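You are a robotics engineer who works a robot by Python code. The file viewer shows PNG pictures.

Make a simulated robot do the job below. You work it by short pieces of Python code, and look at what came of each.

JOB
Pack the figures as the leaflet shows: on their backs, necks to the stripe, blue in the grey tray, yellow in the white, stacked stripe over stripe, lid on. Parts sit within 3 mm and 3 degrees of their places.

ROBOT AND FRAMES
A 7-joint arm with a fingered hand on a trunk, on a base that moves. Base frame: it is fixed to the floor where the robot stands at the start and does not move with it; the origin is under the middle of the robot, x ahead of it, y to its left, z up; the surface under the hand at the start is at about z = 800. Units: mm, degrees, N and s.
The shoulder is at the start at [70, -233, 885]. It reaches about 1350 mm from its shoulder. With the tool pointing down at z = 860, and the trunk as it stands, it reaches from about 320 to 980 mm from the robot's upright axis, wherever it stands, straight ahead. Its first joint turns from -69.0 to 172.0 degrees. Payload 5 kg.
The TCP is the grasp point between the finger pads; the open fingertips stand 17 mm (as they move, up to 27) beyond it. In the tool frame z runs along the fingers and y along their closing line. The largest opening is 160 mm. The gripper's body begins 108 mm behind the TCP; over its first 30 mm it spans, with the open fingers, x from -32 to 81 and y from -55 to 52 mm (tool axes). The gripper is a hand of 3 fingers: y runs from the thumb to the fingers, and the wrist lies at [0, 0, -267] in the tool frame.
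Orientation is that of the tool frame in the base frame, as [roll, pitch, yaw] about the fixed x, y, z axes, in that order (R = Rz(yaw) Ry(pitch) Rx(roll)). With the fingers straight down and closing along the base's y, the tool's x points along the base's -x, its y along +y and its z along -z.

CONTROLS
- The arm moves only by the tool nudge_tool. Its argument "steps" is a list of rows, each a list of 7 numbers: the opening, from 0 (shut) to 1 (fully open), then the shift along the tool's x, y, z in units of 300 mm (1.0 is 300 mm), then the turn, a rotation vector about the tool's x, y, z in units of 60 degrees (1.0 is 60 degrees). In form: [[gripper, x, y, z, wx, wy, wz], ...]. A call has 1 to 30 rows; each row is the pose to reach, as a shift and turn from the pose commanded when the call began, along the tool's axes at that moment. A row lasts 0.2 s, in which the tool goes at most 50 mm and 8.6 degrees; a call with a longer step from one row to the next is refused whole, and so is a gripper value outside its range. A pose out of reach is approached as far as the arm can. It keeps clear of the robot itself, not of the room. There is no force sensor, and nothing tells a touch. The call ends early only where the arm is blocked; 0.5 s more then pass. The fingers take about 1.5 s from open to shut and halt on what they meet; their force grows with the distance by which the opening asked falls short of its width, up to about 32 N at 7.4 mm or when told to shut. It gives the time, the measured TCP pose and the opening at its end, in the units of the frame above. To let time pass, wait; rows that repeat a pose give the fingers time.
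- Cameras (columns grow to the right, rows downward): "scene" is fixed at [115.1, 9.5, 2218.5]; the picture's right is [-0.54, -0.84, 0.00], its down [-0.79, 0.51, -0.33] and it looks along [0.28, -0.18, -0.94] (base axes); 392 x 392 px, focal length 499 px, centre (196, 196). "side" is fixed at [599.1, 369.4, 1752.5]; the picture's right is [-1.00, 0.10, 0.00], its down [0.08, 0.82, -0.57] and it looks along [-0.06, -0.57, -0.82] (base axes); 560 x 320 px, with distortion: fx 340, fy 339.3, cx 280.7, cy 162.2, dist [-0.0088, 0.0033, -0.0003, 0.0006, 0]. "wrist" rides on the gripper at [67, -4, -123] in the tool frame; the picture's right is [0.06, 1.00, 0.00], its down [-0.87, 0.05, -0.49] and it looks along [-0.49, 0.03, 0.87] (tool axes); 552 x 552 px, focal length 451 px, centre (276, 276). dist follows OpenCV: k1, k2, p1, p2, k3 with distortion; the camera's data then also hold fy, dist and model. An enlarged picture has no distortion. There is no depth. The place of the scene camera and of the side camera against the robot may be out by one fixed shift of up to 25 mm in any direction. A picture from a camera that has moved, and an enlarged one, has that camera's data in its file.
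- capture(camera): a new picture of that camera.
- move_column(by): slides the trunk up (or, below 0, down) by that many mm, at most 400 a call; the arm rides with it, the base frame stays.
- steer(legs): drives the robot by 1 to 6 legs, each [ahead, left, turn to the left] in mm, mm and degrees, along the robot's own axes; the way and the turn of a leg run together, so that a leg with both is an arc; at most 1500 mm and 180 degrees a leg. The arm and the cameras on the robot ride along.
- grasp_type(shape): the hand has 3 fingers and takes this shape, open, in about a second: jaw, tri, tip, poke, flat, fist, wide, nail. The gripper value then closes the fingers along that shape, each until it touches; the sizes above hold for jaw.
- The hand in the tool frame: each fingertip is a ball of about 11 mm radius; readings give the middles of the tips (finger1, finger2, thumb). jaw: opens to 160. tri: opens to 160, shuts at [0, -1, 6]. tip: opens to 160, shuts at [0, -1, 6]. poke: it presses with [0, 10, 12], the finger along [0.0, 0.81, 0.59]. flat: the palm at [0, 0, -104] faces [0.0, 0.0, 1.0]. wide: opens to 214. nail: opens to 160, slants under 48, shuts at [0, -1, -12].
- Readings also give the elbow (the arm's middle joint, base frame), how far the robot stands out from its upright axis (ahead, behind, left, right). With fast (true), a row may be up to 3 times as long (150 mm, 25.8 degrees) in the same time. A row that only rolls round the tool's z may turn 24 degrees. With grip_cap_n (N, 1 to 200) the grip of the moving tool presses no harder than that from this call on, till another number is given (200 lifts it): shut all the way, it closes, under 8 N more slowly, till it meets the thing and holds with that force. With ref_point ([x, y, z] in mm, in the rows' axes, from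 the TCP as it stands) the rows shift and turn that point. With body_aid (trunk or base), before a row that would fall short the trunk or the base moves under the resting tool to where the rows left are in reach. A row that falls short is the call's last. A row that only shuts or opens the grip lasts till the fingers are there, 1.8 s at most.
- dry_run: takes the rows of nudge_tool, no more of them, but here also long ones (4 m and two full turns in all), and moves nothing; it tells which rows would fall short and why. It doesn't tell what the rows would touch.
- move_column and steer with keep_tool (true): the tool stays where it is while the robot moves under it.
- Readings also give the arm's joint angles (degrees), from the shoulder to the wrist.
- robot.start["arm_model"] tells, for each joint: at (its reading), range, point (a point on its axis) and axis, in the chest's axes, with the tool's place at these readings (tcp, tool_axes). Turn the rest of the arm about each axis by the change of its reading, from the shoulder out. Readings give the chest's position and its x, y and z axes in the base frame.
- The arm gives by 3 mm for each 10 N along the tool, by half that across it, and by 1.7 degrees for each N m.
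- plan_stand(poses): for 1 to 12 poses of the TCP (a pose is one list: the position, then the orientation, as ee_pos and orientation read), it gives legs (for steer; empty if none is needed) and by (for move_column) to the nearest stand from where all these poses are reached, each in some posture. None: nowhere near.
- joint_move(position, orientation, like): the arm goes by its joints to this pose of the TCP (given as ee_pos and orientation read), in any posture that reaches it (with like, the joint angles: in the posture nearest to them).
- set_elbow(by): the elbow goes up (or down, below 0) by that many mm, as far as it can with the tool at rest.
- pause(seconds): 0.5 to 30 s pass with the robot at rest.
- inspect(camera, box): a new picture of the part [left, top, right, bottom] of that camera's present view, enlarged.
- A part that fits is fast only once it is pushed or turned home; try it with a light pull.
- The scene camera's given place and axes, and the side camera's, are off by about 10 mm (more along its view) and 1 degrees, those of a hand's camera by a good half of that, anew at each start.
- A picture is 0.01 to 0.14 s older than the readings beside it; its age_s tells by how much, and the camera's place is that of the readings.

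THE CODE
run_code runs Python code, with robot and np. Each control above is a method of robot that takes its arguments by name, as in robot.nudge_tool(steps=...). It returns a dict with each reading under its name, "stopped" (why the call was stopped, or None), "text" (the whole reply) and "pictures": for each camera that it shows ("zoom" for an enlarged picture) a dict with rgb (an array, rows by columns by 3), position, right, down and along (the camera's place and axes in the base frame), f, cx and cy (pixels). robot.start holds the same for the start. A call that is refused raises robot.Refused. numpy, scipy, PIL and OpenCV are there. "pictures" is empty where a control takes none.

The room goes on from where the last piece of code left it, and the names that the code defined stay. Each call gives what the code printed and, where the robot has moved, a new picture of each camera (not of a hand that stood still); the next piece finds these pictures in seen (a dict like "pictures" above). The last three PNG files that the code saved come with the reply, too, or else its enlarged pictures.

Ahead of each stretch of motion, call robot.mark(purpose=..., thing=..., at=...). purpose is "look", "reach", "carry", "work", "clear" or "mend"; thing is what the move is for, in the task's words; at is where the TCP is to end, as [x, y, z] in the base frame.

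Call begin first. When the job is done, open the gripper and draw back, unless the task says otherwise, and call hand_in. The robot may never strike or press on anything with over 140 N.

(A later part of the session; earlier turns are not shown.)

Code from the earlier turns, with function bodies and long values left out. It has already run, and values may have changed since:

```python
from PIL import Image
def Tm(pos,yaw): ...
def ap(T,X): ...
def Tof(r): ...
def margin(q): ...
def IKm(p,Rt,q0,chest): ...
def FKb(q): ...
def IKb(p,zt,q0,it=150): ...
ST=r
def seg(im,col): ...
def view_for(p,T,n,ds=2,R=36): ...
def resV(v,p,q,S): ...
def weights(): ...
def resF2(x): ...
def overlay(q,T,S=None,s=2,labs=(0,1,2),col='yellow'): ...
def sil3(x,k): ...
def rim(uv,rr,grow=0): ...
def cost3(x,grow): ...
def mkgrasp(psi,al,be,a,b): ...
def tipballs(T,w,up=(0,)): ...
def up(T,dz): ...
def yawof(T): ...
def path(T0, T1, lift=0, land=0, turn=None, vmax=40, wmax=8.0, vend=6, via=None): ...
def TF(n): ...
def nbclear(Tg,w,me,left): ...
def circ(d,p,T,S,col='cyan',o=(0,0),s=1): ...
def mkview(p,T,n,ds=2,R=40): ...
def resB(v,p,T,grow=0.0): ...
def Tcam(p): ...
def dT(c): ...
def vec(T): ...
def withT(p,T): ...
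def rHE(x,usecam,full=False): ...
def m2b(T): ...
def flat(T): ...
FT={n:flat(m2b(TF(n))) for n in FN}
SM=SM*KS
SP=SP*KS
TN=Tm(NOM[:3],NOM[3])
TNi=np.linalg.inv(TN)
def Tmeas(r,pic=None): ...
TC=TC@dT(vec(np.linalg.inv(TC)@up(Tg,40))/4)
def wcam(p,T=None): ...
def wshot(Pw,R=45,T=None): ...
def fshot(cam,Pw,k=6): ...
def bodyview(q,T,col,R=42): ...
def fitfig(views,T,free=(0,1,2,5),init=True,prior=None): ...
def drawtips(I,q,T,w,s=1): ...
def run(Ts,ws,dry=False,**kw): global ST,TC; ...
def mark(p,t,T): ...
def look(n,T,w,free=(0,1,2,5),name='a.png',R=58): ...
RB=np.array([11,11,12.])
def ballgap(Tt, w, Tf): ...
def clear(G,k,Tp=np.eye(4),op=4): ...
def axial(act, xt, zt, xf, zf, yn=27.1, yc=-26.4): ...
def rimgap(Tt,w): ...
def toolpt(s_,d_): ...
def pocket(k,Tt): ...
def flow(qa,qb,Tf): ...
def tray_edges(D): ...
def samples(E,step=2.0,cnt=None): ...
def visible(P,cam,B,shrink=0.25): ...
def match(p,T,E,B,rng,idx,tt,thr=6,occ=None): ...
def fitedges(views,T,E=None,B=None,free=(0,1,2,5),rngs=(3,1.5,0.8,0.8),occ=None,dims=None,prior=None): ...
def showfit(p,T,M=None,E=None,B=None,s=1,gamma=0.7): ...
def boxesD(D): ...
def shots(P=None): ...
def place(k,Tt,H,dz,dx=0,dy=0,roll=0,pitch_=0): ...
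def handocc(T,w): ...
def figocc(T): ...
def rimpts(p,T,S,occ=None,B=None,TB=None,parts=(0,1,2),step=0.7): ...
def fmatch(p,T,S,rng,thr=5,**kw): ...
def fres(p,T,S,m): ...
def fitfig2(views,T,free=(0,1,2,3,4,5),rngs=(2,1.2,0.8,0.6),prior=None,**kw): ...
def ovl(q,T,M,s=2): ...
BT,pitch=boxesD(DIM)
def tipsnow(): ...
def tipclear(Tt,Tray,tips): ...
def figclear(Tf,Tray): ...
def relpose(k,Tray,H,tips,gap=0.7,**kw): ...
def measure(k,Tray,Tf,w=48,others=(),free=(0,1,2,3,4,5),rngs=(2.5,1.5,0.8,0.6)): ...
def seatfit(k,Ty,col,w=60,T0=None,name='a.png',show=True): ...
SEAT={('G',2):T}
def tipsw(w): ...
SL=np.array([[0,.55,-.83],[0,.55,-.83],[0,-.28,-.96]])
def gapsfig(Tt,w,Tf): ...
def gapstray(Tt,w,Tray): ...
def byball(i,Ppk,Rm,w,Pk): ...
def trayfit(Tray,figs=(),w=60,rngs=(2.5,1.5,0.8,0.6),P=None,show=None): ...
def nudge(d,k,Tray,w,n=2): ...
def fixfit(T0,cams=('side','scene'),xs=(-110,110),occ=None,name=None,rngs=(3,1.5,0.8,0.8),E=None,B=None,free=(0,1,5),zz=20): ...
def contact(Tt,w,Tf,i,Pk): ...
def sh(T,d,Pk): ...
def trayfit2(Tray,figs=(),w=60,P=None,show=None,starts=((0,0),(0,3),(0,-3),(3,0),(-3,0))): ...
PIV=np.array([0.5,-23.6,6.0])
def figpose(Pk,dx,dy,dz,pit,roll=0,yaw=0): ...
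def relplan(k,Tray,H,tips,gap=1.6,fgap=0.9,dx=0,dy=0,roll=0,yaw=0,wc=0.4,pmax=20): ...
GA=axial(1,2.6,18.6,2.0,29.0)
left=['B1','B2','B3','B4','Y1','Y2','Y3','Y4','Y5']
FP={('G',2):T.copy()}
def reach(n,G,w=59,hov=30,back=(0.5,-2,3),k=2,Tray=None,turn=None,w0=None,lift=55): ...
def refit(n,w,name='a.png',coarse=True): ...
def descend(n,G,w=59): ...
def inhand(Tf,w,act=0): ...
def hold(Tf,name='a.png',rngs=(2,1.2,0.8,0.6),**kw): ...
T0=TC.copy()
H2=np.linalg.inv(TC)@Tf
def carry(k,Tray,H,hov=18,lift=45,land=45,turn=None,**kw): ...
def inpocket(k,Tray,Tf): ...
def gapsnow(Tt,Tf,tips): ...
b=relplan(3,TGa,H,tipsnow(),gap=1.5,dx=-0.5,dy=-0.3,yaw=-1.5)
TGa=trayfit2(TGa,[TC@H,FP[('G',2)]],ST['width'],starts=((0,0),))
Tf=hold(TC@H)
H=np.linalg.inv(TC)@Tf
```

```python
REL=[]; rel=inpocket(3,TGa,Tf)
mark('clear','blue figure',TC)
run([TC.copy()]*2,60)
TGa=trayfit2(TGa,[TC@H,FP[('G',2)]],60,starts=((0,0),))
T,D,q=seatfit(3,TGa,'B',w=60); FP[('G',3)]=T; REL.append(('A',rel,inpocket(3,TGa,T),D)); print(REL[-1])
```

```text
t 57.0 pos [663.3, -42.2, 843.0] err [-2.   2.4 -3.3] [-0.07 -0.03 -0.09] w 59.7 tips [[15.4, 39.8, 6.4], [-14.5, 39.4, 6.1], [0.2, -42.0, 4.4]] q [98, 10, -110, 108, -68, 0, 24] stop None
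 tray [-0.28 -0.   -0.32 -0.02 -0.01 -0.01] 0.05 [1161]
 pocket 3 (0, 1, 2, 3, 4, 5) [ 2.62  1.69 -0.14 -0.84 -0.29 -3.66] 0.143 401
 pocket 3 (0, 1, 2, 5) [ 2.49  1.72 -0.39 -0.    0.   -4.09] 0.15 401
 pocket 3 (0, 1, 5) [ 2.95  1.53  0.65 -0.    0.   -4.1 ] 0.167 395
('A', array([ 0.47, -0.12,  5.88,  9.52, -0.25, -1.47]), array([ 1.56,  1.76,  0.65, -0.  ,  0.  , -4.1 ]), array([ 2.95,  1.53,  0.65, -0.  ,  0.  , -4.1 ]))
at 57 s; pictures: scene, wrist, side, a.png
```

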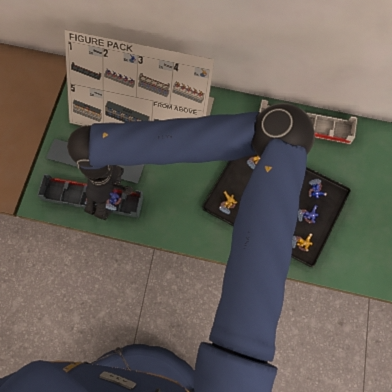

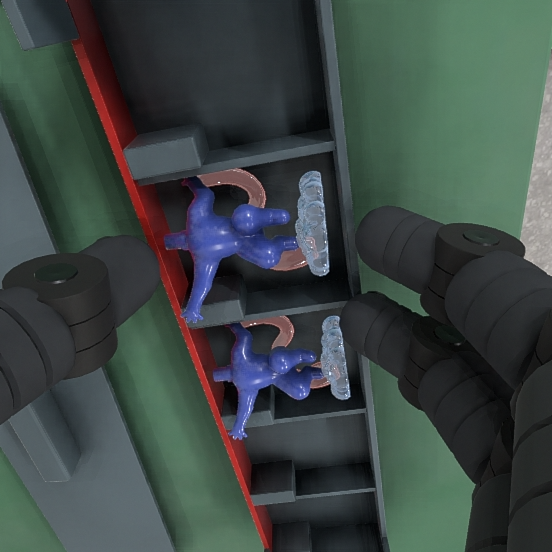

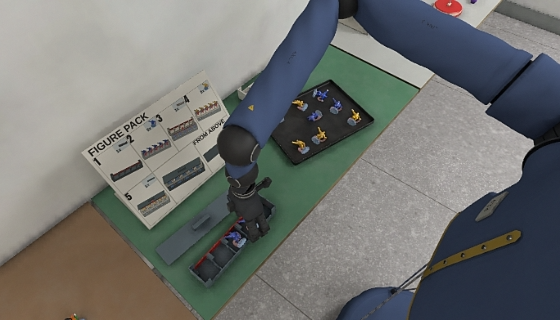

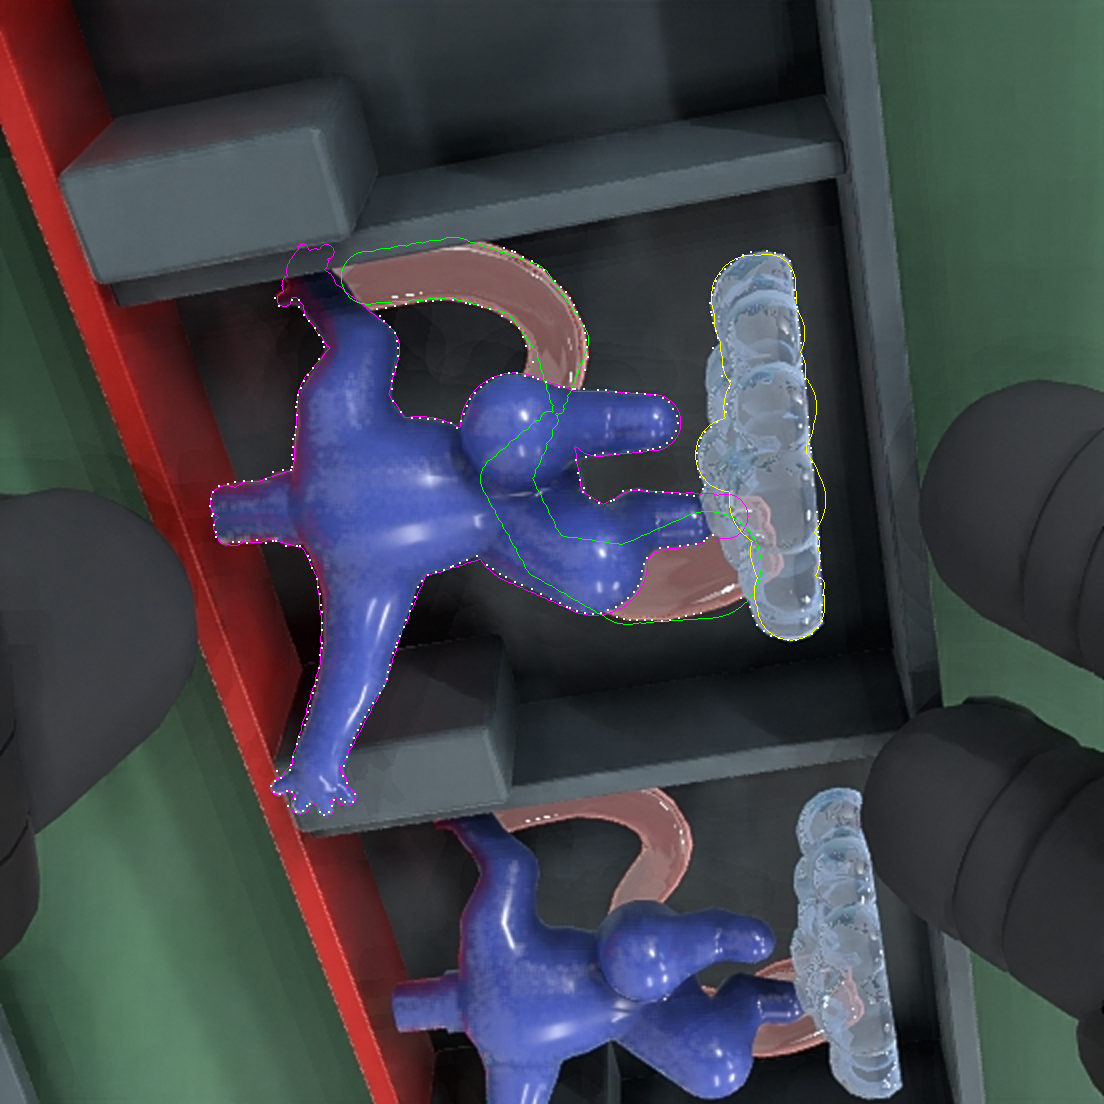

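```python
COF=np.array([3,-9.]); CC=12.0; CEN=np.array([3,-4.])
def seat4(k,Tray,Tf,w,name='a.png'):
    q=wshot(ap(Tf,[0,-3,13]),50); C=Tm([3,-4,17.5],0); Tn=pocket(k,Tray)@flat(np.linalg.inv(pocket(k,Tray))@Tf@TNi)@TN
    T2,x,e,M=fitfig2([q],Tn,free=(0,1,2,5),occ=handocc(TC,w),B=BT,TB=Tray,rngs=(1.5,1,0.7,0.6))
    D=vec(np.linalg.inv(pocket(k,Tray)@C)@T2@TNi@C); return T2,D
def zmin_ball(x,y,k,r,gap=2.2):
    X=x+(k-2)*pitch; dx=np.maximum(np.maximum(BT[:,0]-X,X-BT[:,1]),0); dy=np.maximum(np.maximum(BT[:,2]-y,y-BT[:,3]),0)
    h=(r+gap)**2-dx**2-dy**2; return np.max(np.where(h>0,BT[:,5]+np.sqrt(np.maximum(h,0)),0))
def pushcands(k,Tray,Tf,r,cone=12,maxtilt=42,top=12,gap=2.2):
    Pki=np.linalg.inv(pocket(k,Tray)); F=Pki@Tf@TNi; S=ap(Pki@Tf,SM[:,:3]); yaw=np.arctan2(F[1,0],F[0,0]); cof=ap(F,[*COF,17])[:2]; cen=ap(F,[*CEN,17])[:2]
    e0=np.r_[cen-CEN,yaw]; out=[]
    for x in np.arange(-40,41,1.0):
        for y in np.arange(-46,47,1.0):
            z0=max(zmin_ball(x,y,k,r,gap),20)
            if z0>38: continue
            for z in (z0+0.6,z0+2):
                c=np.array([x,y,z]); d=np.linalg.norm(S-c,axis=1)-SM[:,3]-r; j=d.argmin()
                if abs(d[j])>0.45: continue
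                n=(S[j]-c); n/=np.linalg.norm(n); tilt=np.degrees(np.arcsin(-n[2]))
                if tilt>maxtilt: continue
                p=c+n*r; rr=p[:2]-cof; a0=np.arctan2(n[1],n[0]); bst=None
                for da in np.radians(np.linspace(-cone,cone,7)):
                    f=np.array([np.cos(a0+da),np.sin(a0+da)]); om=(rr[0]*f[1]-rr[1]*f[0])/CC**2
                    tw=np.r_[f+om*np.array([-(cen-cof)[1],(cen-cof)[0]]),om]; W=np.array([1,1,57.3*1.1])
                    s=max(0,-np.sum(tw*e0*W*W)/np.sum(tw*tw*W*W)); e=e0+s*tw; cost=np.linalg.norm(e*W)+0.02*abs(np.degrees(da))+0.01*max(tilt,0)
                    u=s*(f+om*np.array([-rr[1],rr[0]]))
                    if bst is None or cost<bst[0]: bst=(cost,c,u,e*[1,1,57.3],n,np.degrees(da),p)
                u=bst[2]
                if zmin_ball(x+u[0],y+u[1],k,r,gap)<=z+0.3: out.append(bst)
    out.sort(key=lambda o:o[0]); print('error now',(e0*[1,1,57.3]).round(2))
    for o in out[:top]: print(round(o[0],2),'ball',o[1].round(1),'u',o[2].round(2),'left',o[3].round(2),'n',o[4].round(2),'da',round(o[5]),'p',o[6].round(1))
    return out
T,D=seat4(3,TGa,T,60); print(D); FP[('G',3)]=T
c12=pushcands(3,TGa,T,12); c11=pushcands(3,TGa,T,11,top=6)
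print(ap(np.linalg.inv(pocket(3,TGa))@TC,tipsw(60)))
```

```text
[ 2.5   1.71 -0.35 -0.    0.   -4.1 ]
error now [ 2.5   1.71 -4.1 ]
1.3 ball [26.   4.  34.4] u [-3.16 -0.11] left [-0.45  0.8  -0.13] n [-0.76 -0.27 -0.6 ] da 0 p [16.9  0.8 27.2]
1.32 ball [25.   5.  34.4] u [-3.18 -0.24] left [-0.46  0.71 -0.13] n [-0.72 -0.34 -0.61] da -4 p [16.4  0.9 27. ]
1.32 ball [24.   8.  34.5] u [-3.33 -0.6 ] left [-0.54  0.37 -0.25] n [-0.63 -0.5  -0.59] da -12 p [16.5  2.  27.3]
1.33 ball [25.   4.  35.4] u [-3.27 -0.28] left [-0.56  0.68 -0.22] n [-0.7  -0.27 -0.66] da 0 p [16.6  0.7 27.5]
1.36 ball [24.   6.  35.5] u [-3.24 -0.38] left [-0.49  0.59 -0.17] n [-0.64 -0.39 -0.67] da -8 p [16.4  1.3 27.6]
1.37 ball [24.   7.  34.3] u [-3.13 -0.3 ] left [-0.36  0.66 -0.07] n [-0.65 -0.46 -0.61] da -12 p [16.2  1.5 27.1]
1.38 ball [25.   6.  34.6] u [-3.08 -0.14] left [-0.32  0.78 -0.03] n [-0.69 -0.39 -0.61] da -8 p [16.7  1.4 27.3]
1.41 ball [23.   7.  35.2] u [-3.32 -0.61] left [-0.57  0.4  -0.26] n [-0.59 -0.46 -0.66] da -12 p [15.9  1.5 27.2]
1.42 ball [26.   3.  33.9] u [-3.24 -0.18] left [-0.56  0.77 -0.21] n [-0.78 -0.22 -0.59] da 4 p [16.7  0.4 26.9]
1.56 ball [27.   2.  33.7] u [-3.29 -0.13] left [-0.63  0.8  -0.27] n [-0.82 -0.15 -0.56] da 8 p [17.2  0.2 27. ]
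1.58 ball [26.   2.  34.8] u [-2.94  0.18] left [-0.26  1.08 -0.01] n [-0.76 -0.15 -0.63] da 4 p [16.8  0.2 27.3]
1.62 ball [23.   8.  35.3] u [-3.52 -0.99] left [-0.76  0.07 -0.55] n [-0.57 -0.5  -0.65] da -12 p [16.1  1.9 27.5]
error now [ 2.5   1.71 -4.1 ]
1.28 ball [25.   5.  33.2] u [-3.18 -0.21] left [-0.45  0.72 -0.12] n [-0.75 -0.35 -0.56] da -4 p [16.8  1.1 27. ]
1.29 ball [24.  6. 33.] u [-3.24 -0.39] left [-0.49  0.58 -0.17] n [-0.7  -0.43 -0.57] da -8 p [16.3  1.3 26.7]
1.29 ball [25.   4.  34.2] u [-3.28 -0.26] left [-0.56  0.68 -0.22] n [-0.73 -0.28 -0.62] da 0 p [16.9  0.9 27.4]
1.32 ball [24.   6.  34.4] u [-3.23 -0.34] left [-0.46  0.6  -0.15] n [-0.67 -0.41 -0.62] da -8 p [16.7  1.5 27.5]
1.33 ball [24.   5.  34.1] u [-3.33 -0.45] left [-0.6   0.54 -0.27] n [-0.69 -0.36 -0.63] da -4 p [16.4  1.1 27.2]
1.33 ball [24.   7.  33.2] u [-3.11 -0.25] left [-0.32  0.68 -0.04] n [-0.68 -0.48 -0.56] da -12 p [16.6  1.7 27. ]
[[  1.25 -43.08  31.97]
 [-27.82 -35.8   33.26]
 [  6.79  40.47  34.08]]
at 57 s; pictures: 323_zoom.png
```

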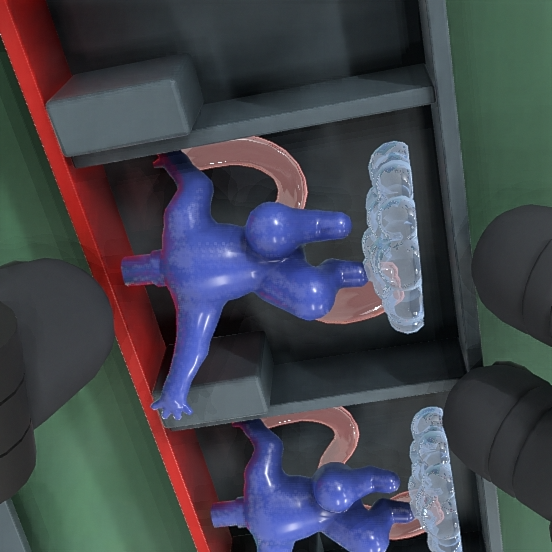

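```python
def ballto(i,P,w,k,Tray,T0=None):
    T0=TC if T0 is None else T0; t=T0.copy(); t[:3,3]+=ap(pocket(k,Tray),np.array(P,float))-ap(T0,tipsw(w)[i]); return t
def check(Ts,w,Tray,figs):
    for t in Ts: print(ap(np.linalg.inv(Tray)@t,tipsw(w)).round(0).tolist(),'tray',gapstray(t,w,Tray).round(1),'figs',np.min([gapsfig(t,w,f) for f in figs],0).round(1))
Ts=[ballto(2,p,60,3,TGa) for p in ((9,39,37.5),(17,30,39),(26,16,38),(28,7,35.6),(26.5,5.2,34.8),(24.5,5,34.5),(22.7,4.8,34.5))]
check(Ts,60,TGa,[FP[('G',2)],FP[('G',3)]])
mark('work','blue figure (centre it in its pocket)',Ts[-1])
run(Ts,60)
TGa=trayfit2(TGa,[FP[('G',3)],FP[('G',2)]],60,starts=((0,0),))
T,D,q=seatfit(3,TGa,'B',w=60); print(gapsfig(TC,60,T),gapstray(TC,60,TGa))
```

```text
[[62.0, -45.0, 35.0], [32.0, -37.0, 37.0], [67.0, 39.0, 37.0]] tray [7.2 5.5 5.7] figs [ 9.4 12.6  7.3]
[[70.0, -54.0, 37.0], [40.0, -46.0, 38.0], [75.0, 30.0, 39.0]] tray [14.5 10.5  6.5] figs [19.  16.2  7.3]
[[79.0, -68.0, 36.0], [49.0, -60.0, 37.0], [84.0, 16.0, 38.0]] tray [25.9 20.1  5.3] figs [33.1 26.4  7. ]
[[81.0, -77.0, 33.0], [51.0, -69.0, 35.0], [86.0, 7.0, 36.0]] tray [33.5 27.   2.7] figs [41.7 34.6  3.3]
[[79.0, -78.0, 33.0], [50.0, -71.0, 34.0], [85.0, 5.0, 35.0]] tray [35.  28.4  2.6] figs [43.1 36.4  1.1]
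[[77.0, -79.0, 32.0], [48.0, -71.0, 34.0], [83.0, 5.0, 35.0]] tray [35.1 28.5  3.1] figs [43.  36.8 -0.5]
[[75.0, -79.0, 32.0], [46.0, -71.0, 34.0], [81.0, 5.0, 35.0]] tray [35.3 28.7  3.9] figs [43.  37.3 -1.8]
t 58.7 pos [625.6, -29.5, 844.7] err [-3.   1.6 -1.8] [-0.07 -0.03 -0.09] w 59.9 tips [[15.4, 39.8, 6.4], [-14.4, 40.9, 6.2], [0.2, -42.0, 4.4]] q [98, 11, -109, 114, -69, -2, 28] stop None
 tray [-0.66  0.25 -0.03  0.02  0.09  0.03] 0.06 [1309]
 pocket 3 (0, 1, 2, 3, 4, 5) [ 1.06  0.95  0.78 -0.59 -0.79 -3.31] 0.148 254
 pocket 3 (0, 1, 2, 5) [ 0.86  0.94  0.56 -0.   -0.   -3.61] 0.149 269
 pocket 3 (0, 1, 5) [ 0.93  0.94  0.65 -0.   -0.   -3.55] 0.149 263
[42.66 36.34 -0.69] [35.61 29.    3.83]
at 59 s; pictures: scene, wrist, side, a.png
```

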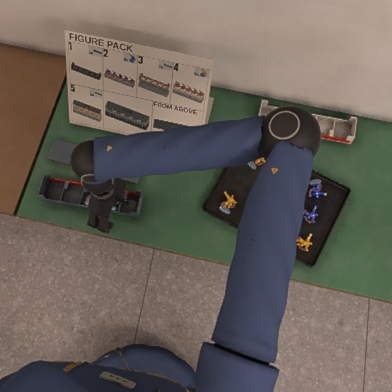

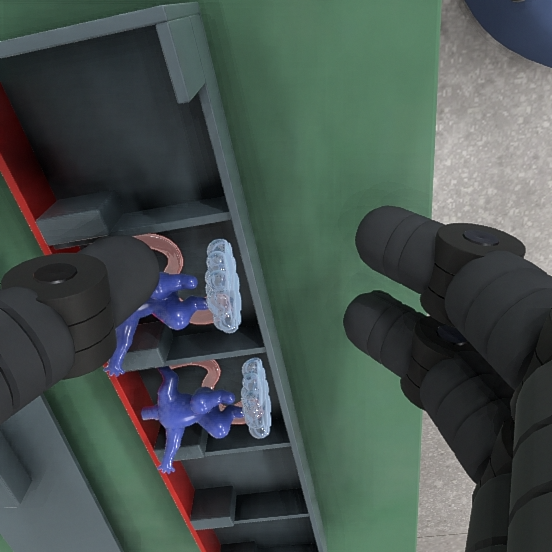

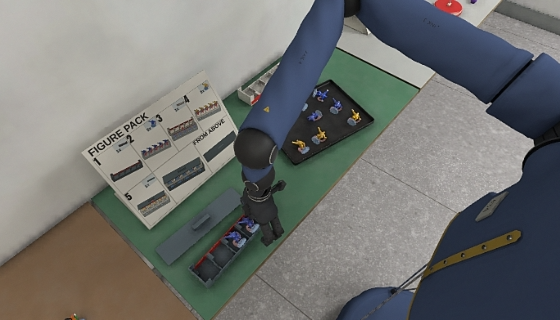

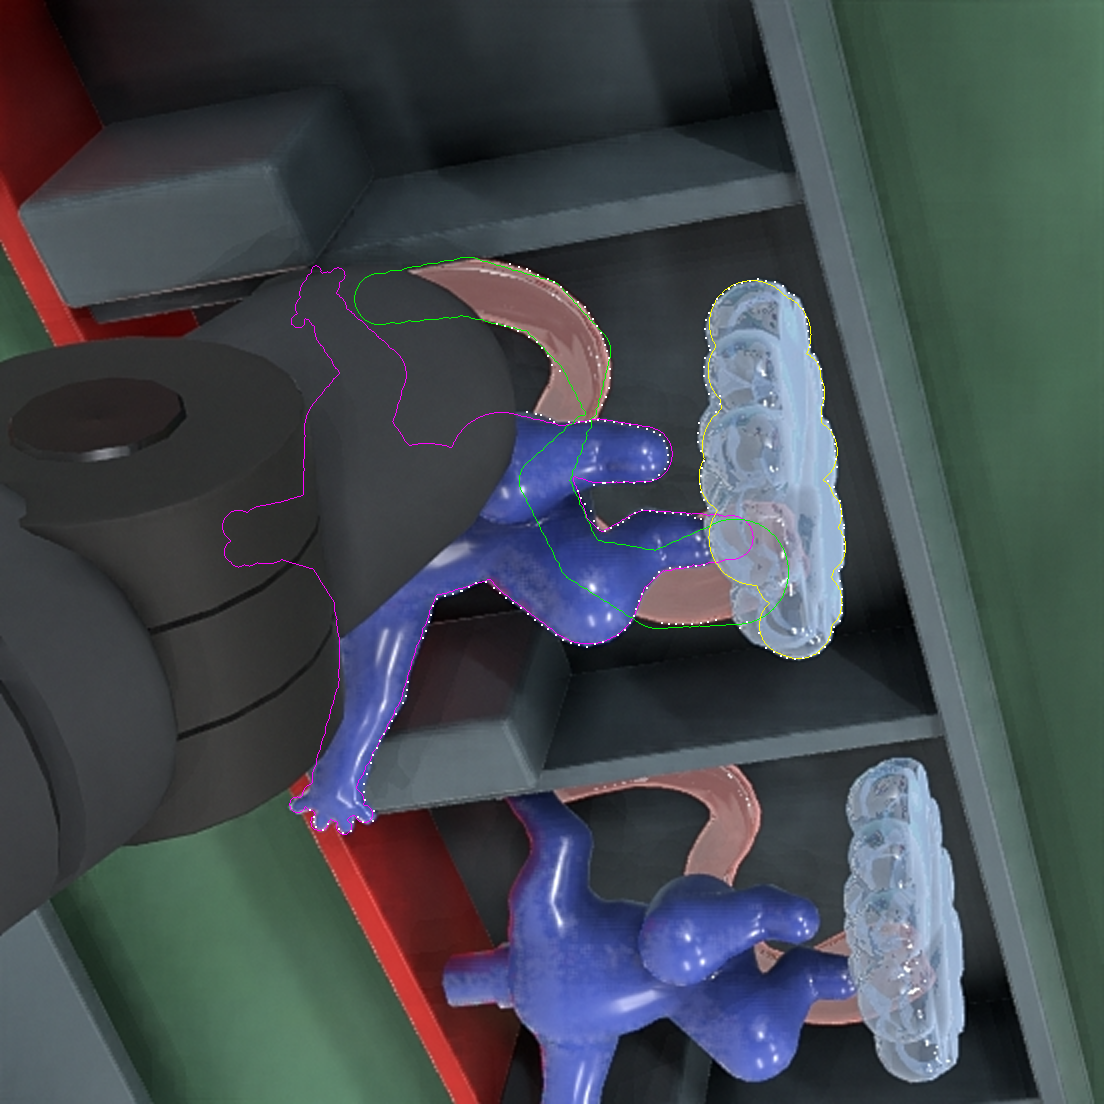

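```python
T,D=seat4(3,TGa,T,60); print(D); FP[('G',3)]=T
c12=pushcands(3,TGa,T,12,top=14)
c11=pushcands(3,TGa,T,11,top=8)
Image.new('RGB',(8,8)).save('a.png')
```

```text
[ 0.77  1.    0.43 -0.   -0.   -3.61]
error now [ 0.77  1.   -3.61]
0.65 ball [13. 25. 34.] u [-2.14 -0.73] left [-0.06  0.02 -0.01] n [-0.43 -0.61 -0.67] da 8 p [ 7.8 17.7 25.9]
0.73 ball [14. 25. 34.] u [-2.15 -0.56] left [-0.06  0.15  0.02] n [-0.47 -0.59 -0.65] da 8 p [ 8.3 17.9 26.1]
0.82 ball [-19.   39.   34.4] u [-2.17 -1.98] left [0.57 0.36 0.08] n [ 0.17 -0.95 -0.24] da 0 p [-16.9  27.5  31.5]
0.84 ball [-18.   39.   34.4] u [-2.23 -1.86] left [0.51 0.46 0.09] n [ 0.1  -0.96 -0.24] da 0 p [-16.8  27.4  31.5]
0.84 ball [15.  24.  33.5] u [-2.14 -0.51] left [-0.07  0.19  0.02] n [-0.54 -0.55 -0.64] da 12 p [ 8.6 17.4 25.8]
0.86 ball [-17.   39.   34.4] u [-2.27 -1.78] left [0.46 0.54 0.09] n [ 0.02 -0.97 -0.25] da 0 p [-16.7  27.4  31.4]
0.88 ball [-20.   38.   34.7] u [-1.97 -2.17] left [0.7  0.14 0.04] n [ 0.26 -0.92 -0.28] da 0 p [-16.9  26.9  31.4]
0.89 ball [-16.   39.   34.4] u [-2.31 -1.72] left [0.43 0.6  0.09] n [-0.06 -0.97 -0.25] da 0 p [-16.7  27.4  31.4]
0.91 ball [-19.   38.   36.1] u [-2.12 -2.  ] left [0.59 0.33 0.07] n [ 0.18 -0.91 -0.39] da 0 p [-16.9  27.1  31.5]
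0.91 ball [-15.   39.   34.4] u [-2.34 -1.66] left [0.4  0.65 0.08] n [-0.13 -0.96 -0.24] da 0 p [-16.6  27.5  31.5]
0.92 ball [-18.   38.   36.1] u [-2.19 -1.87] left [0.51 0.45 0.09] n [ 0.1  -0.92 -0.39] da 0 p [-16.8  27.   31.5]
0.94 ball [-20.   38.   36.1] u [-2.   -2.18] left [0.7  0.14 0.04] n [ 0.25 -0.89 -0.38] da 0 p [-17.   27.3  31.6]
0.95 ball [-17.   38.   36.1] u [-2.24 -1.78] left [0.46 0.54 0.09] n [ 0.02 -0.92 -0.39] da 0 p [-16.7  27.   31.4]
0.96 ball [-14.   38.   34.7] u [-2.32 -1.62] left [0.37 0.69 0.08] n [-0.22 -0.93 -0.28] da 0 p [-16.6  26.8  31.3]
error now [ 0.77  1.   -3.61]
0.46 ball [11.  26.  33.3] u [-2.16 -0.74] left [-0.03  0.04  0.  ] n [-0.34 -0.68 -0.65] da 0 p [ 7.3 18.5 26.1]
0.58 ball [12.  25.  32.9] u [-2.14 -0.68] left [-0.04  0.08  0.01] n [-0.4  -0.64 -0.65] da 4 p [ 7.6 17.9 25.7]
0.59 ball [10.  26.  33.3] u [-2.14 -0.72] left [-0.01  0.09  0.02] n [-0.29 -0.69 -0.66] da -4 p [ 6.9 18.4 26. ]
0.62 ball [13.  25.  32.9] u [-2.16 -0.72] left [-0.07  0.01 -0.01] n [-0.45 -0.63 -0.63] da 8 p [ 8.1 18.1 25.9]
0.72 ball [14.  24.  32.3] u [-2.14 -0.65] left [-0.08  0.06 -0.  ] n [-0.52 -0.59 -0.62] da 12 p [ 8.3 17.5 25.5]
0.8 ball [-19.   38.   33.7] u [-2.14 -2.  ] left [0.59 0.33 0.07] n [ 0.19 -0.96 -0.21] da 0 p [-16.9  27.4  31.4]
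0.8 ball [15.  24.  32.3] u [-2.16 -0.5 ] left [-0.08  0.18  0.02] n [-0.56 -0.57 -0.6 ] da 12 p [ 8.9 17.7 25.7]
0.81 ball [-18.   38.   33.7] u [-2.21 -1.87] left [0.51 0.45 0.09] n [ 0.11 -0.97 -0.21] da 0 p [-16.8  27.3  31.4]
at 59 s; pictures: a.png
```

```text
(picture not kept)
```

```python
w=74
T0=TC.copy()
pts=((25,5.5,38),(20,18,43),(4,36,43),(-11,43,38),(-14.5,41,35),(-16,39,34.8),(-17.3,38,34.8),(-18.6,37,34.8))
ws=[60,62,68,74,74,74,74,74]
Ts=[ballto(2,p,w_,3,TGa) for p,w_ in zip(pts,ws)]
for t,w_ in zip(Ts,ws): check([t],w_,TGa,[FP[('G',2)],FP[('G',3)]])
mark('work','blue figure (centre it in its pocket)',Ts[-1])
run(Ts,ws)
TGa=trayfit2(TGa,[FP[('G',3)],FP[('G',2)]],w,starts=((0,0),))
T,D,q=seatfit(3,TGa,'B',w=w); print(gapsfig(TC,w,T),gapstray(TC,w,TGa))
```

```text
[[77.0, -78.0, 36.0], [48.0, -71.0, 37.0], [83.0, 5.0, 38.0]] tray [35.7 29.3  5.9] figs [42.5 35.7  3.1]
[[72.0, -67.0, 41.0], [43.0, -60.0, 42.0], [78.0, 18.0, 43.0]] tray [28.2 23.  12.1] figs [32.9 27.6  7.8]
[[55.0, -55.0, 41.0], [25.0, -48.0, 42.0], [62.0, 36.0, 43.0]] tray [18.5 14.7 10.6] figs [20.9 18.2 10.2]
[[38.0, -54.0, 36.0], [9.0, -47.0, 37.0], [47.0, 43.0, 38.0]] tray [14.3  9.9  7.7] figs [21.7 11.   6. ]
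[[35.0, -56.0, 33.0], [5.0, -49.0, 34.0], [44.0, 41.0, 35.0]] tray [14.3  9.1  4.1] figs [23.9 12.2  2.4]
[[33.0, -58.0, 33.0], [4.0, -51.0, 34.0], [42.0, 39.0, 35.0]] tray [16.  10.5  3.1] figs [26.2 14.2  0.3]
[[32.0, -59.0, 33.0], [3.0, -52.0, 34.0], [41.0, 38.0, 35.0]] tray [16.9 11.3  2.8] figs [26.7 15.3 -0.7]
[[30.0, -60.0, 33.0], [1.0, -53.0, 34.0], [39.0, 37.0, 35.0]] tray [17.8 12.1  2.6] figs [27.1 16.4 -1.5]
t 60.7 pos [674.1, -15.2, 843.9] err [-3.3  2.6 -3. ] [-0.07 -0.03 -0.09] w 74.0 tips [[15.2, 46.7, 7.1], [-14.4, 47.0, 6.1], [0.0, -48.2, 4.8]] q [97, 7, -109, 107, -69, 0, 26] stop None
 tray [ 1.   -0.43 -0.11 -0.12 -0.06 -0.04] 0.04 [1275]
 pocket 3 (0, 1, 2, 3, 4, 5) [ 0.73  1.09 -0.1  -0.31 -0.27 -3.49] 0.146 435
 pocket 3 (0, 1, 2, 5) [ 0.71  1.07 -0.11 -0.   -0.   -3.58] 0.148 433
 pocket 3 (0, 1, 5) [ 0.92  0.94  0.65 -0.    0.   -3.52] 0.151 445
[29.08 42.98 -0.83] [17.44 11.79  2.83]
at 61 s; pictures: scene, wrist, side, a.png
```

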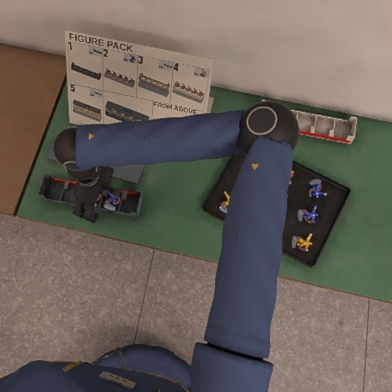

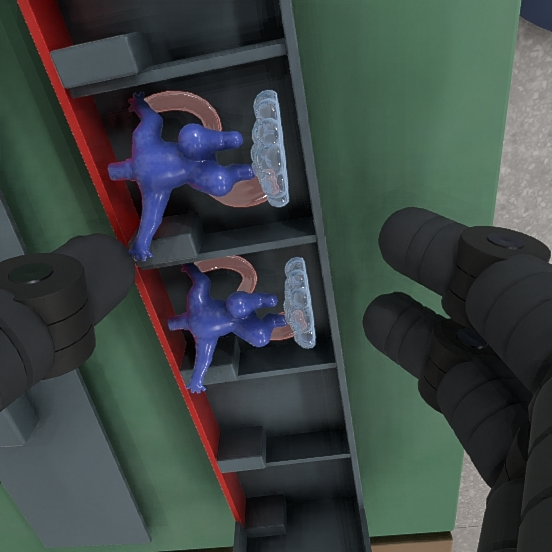

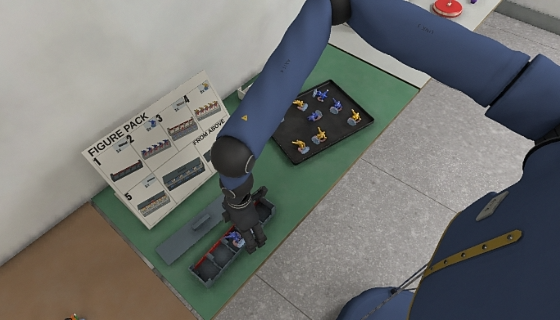

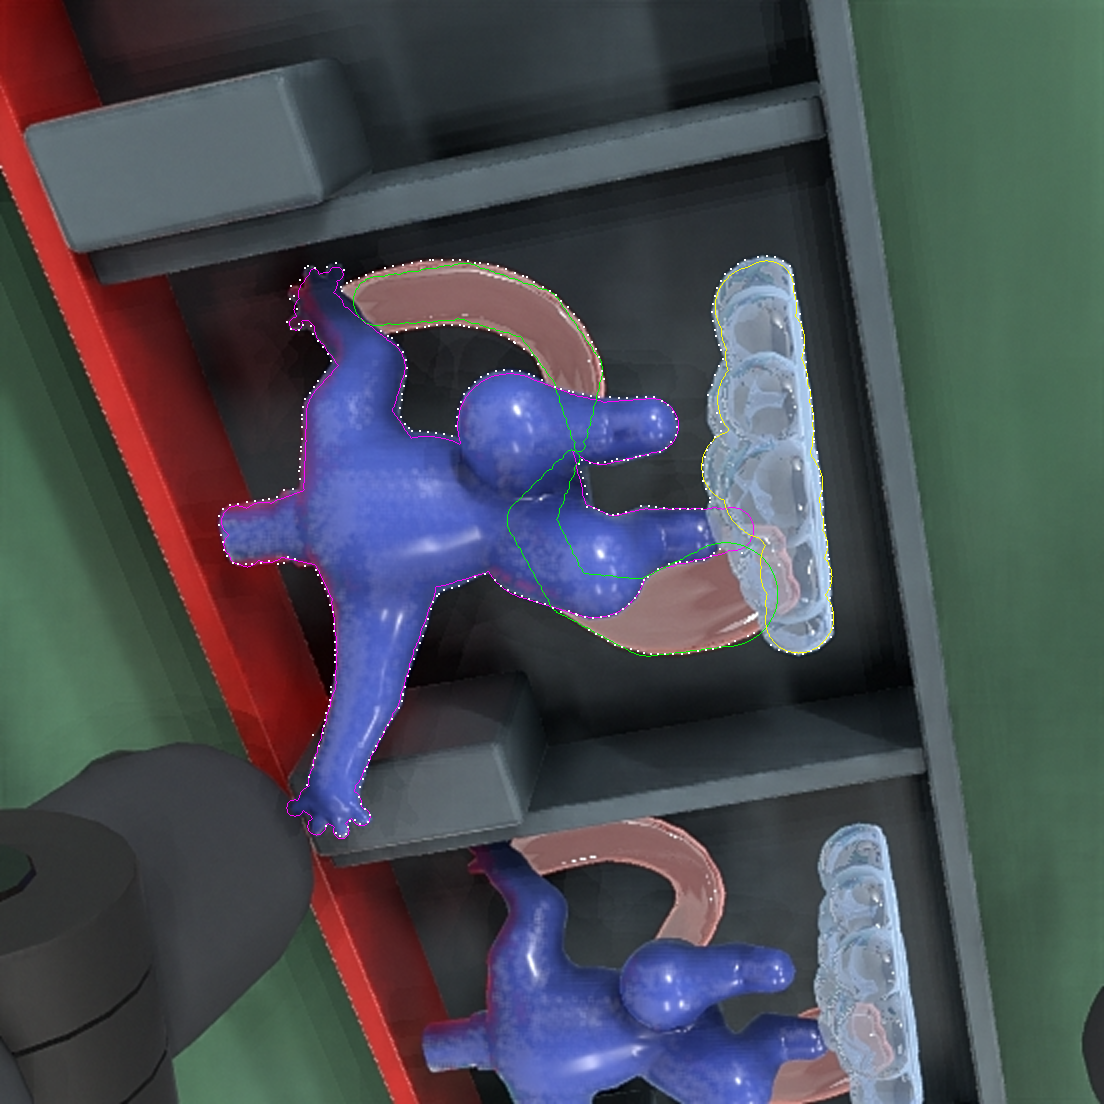

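```python
Pk=pocket(3,TGa); T0=TC.copy()
run([sh(T0,d,Pk) for d in ((0,-1.2,0.2),(-1.0,-2.2,0.2),(-2.0,-3.1,0.2))],w)
TGa=trayfit2(TGa,[FP[('G',3)],FP[('G',2)]],w,starts=((0,0),))
T,D,q=seatfit(3,TGa,'B',w=w); print(gapsfig(TC,w,T),gapstray(TC,w,TGa))
```

```text
t 61.6 pos [674.5, -11.3, 844.0] err [-2.1  2.9 -3. ] [-0.07 -0.03 -0.09] w 74.0 tips [[15.2, 46.7, 7.1], [-14.4, 47.0, 6.1], [0.0, -48.2, 4.8]] q [97, 7, -109, 108, -69, 0, 26] stop None
 tray [-0.82 -0.09  0.24 -0.14 -0.05  0.  ] 0.05 [1489]
 pocket 3 (0, 1, 2, 3, 4, 5) [ 0.55  0.05 -0.2  -0.32 -0.22 -0.78] 0.147 432
 pocket 3 (0, 1, 2, 5) [ 0.56  0.01 -0.15 -0.   -0.   -0.85] 0.148 437
 pocket 3 (0, 1, 5) [ 0.77 -0.14  0.65 -0.   -0.   -0.79] 0.152 438
[31.13 45.15 -1.85] [20.18 14.28  2.05]
at 62 s; pictures: scene, wrist, side, a.png
```

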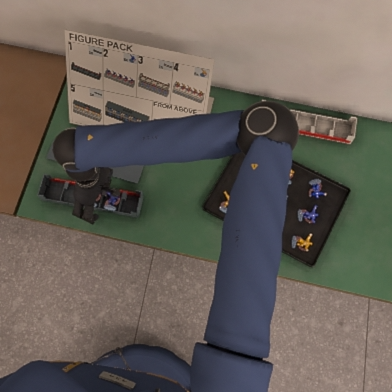

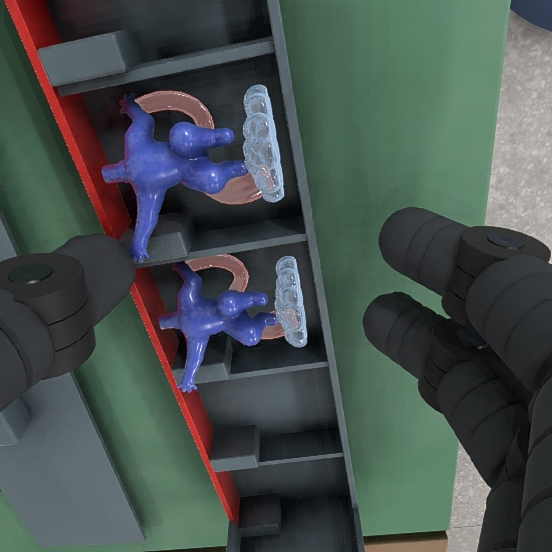

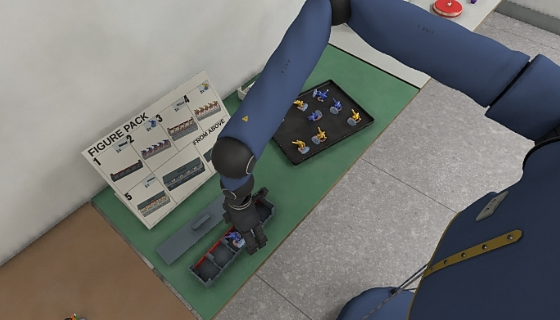

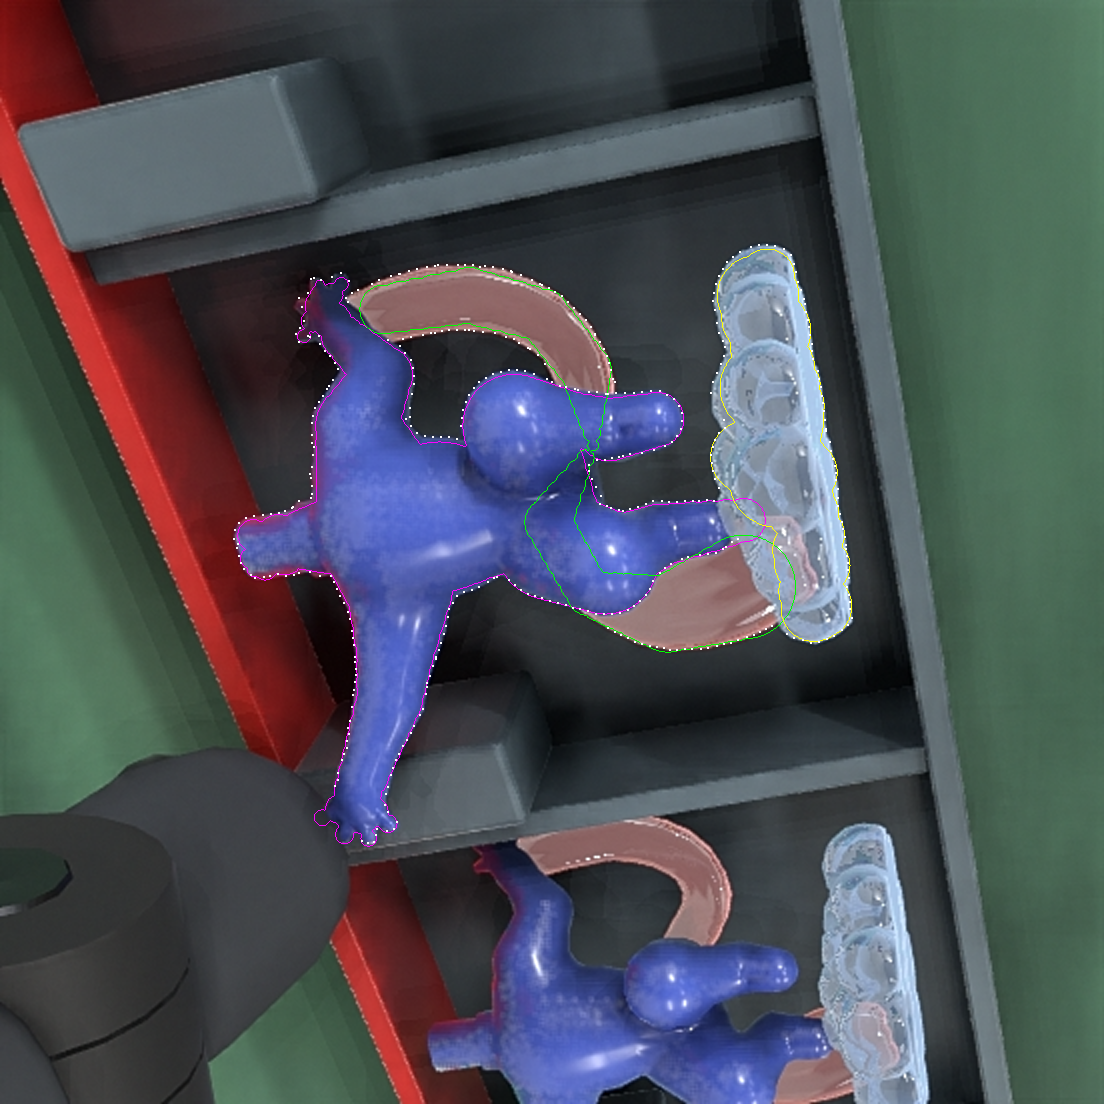

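```python
FP[('G',3)]=T; SEAT[('G',3)]=D; left.remove('B2')
reach('B3',GA,back=(0.5,2.5,3),k=3)
Tf,out=refit('B3',59); FT['B3']=Tf
Tg=Tf@TNi@GA['T']; print(min([(gapsfig(Tg,59,FT[m]).min().round(1),m) for m in left if m!='B3']))
```

```text
t 66.6 pos [396.6, -446.6, 861.1] err [-1.7  2.  -0.3] [-0.35  0.14 -0.25] w 58.5 tips [[14.4, 39.9, 7.3], [-14.5, 39.6, 6.9], [0.4, -41.7, 5.6]] q [111, 43, -130, 109, -71, 6, -93] stop None
 coarse [ 1.97 -0.04 -0.34] 0.13
  (0, 1, 2, 3, 4, 5) [ 1.32 -0.18 -1.47 -0.33 -0.09 -0.36] 0.146 455
  (0, 1, 5) [ 1.84  0.01  0.    0.    0.   -0.4 ] 0.18 457
  (0, 1, 2, 5) [ 1.28 -0.1  -1.51  0.    0.   -0.51] 0.149 455
(np.float64(20.7), 'B4')
at 67 s; pictures: scene, wrist, side, a.png
```

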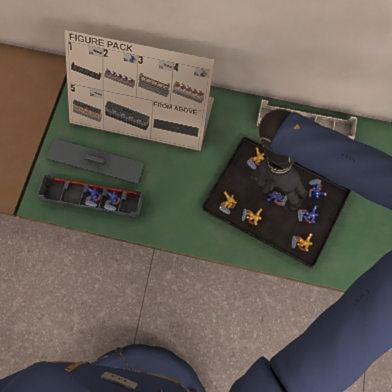

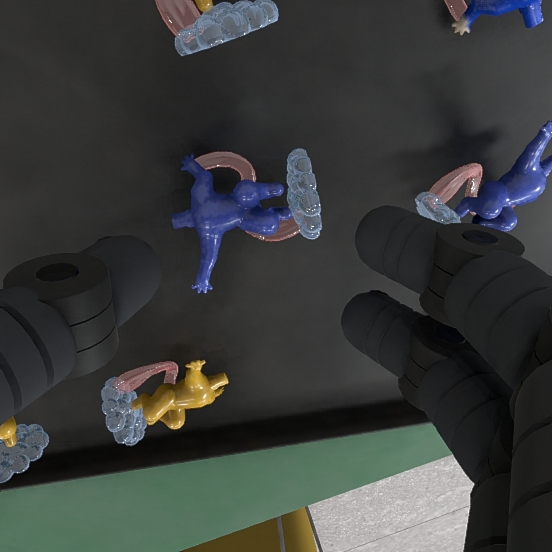

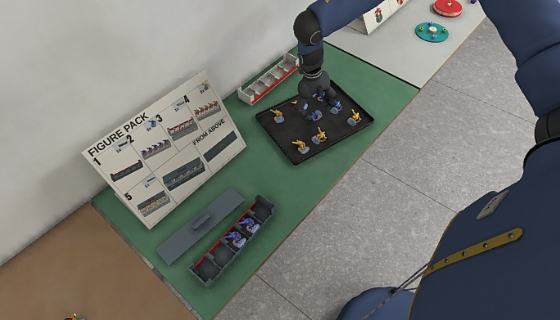

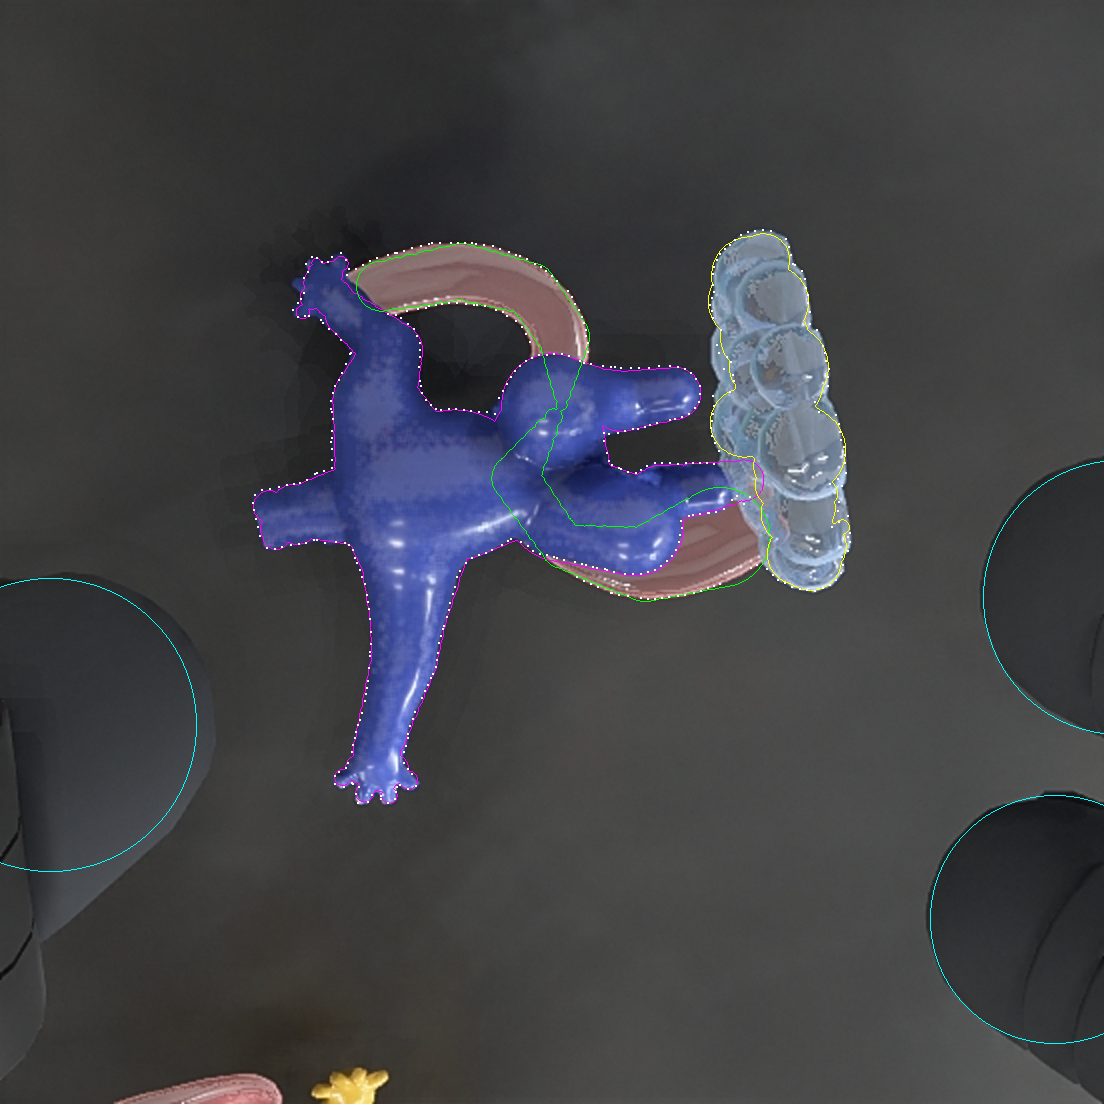

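```python
def pick(n,G,w=59,tol=1.3,ref=None):
    descend(n,G,w)
    Tf,out=refit(n,w,coarse=False); FT[n]=Tf; P=inhand(Tf,w)
    P0=ap(G['T'],tipsw(w)); e=(P-P0)[:,[0,2]]
    if abs(e).max()>tol: print('off by',e.round(1)); return None
    run([TC.copy()]*2,45,grip_cap_n=2.5)
    return hold(Tf@Tm([0,-1.2,0.2],0))
FT['B3']=FT['B3']@Tm([0,0.5,0.5],0)
Tf=pick('B3',GA)
```

```text
t 67.9 pos [398.5, -447.9, 829.8] err [-0.7  1.7 -0.6] [-0.35  0.13 -0.17] w 58.5 tips [[14.4, 39.9, 7.3], [-14.5, 39.6, 6.9], [0.4, -41.7, 5.6]] q [109, 43, -131, 108, -69, 5, -92] stop None
  (0, 1, 2, 3, 4, 5) [ 0.86 -0.1  -0.36 -0.55 -0.2   0.38] 0.152 444
  (0, 1, 5) [0.98 0.03 0.   0.   0.   0.09] 0.155 448
  (0, 1, 2, 5) [ 0.84  0.01 -0.32  0.    0.    0.09] 0.156 444
 tips in figure frame [[0.5, -40.1, 29.8], [-28.9, -34.0, 29.8], [2.4, 41.8, 18.5]]
t 69.1 pos [398.9, -448.4, 829.7] err [-0.3  1.2 -0.7] [-0.35  0.13 -0.17] w 48.1 tips [[15.8, 34.1, 5.9], [-15.3, 32.8, 6.3], [-0.3, -35.7, 4.7]] q [109, 43, -131, 108, -69, 5, -92] stop None
 held: change [-0.78  0.5  -0.39 -1.39 -0.81  0.78] 0.151 405
 tips in figure frame [[2.1, -34.8, 28.3], [-26.9, -27.0, 28.6], [2.8, 37.4, 20.5]]
at 69 s; pictures: scene, wrist, side, a.png
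```

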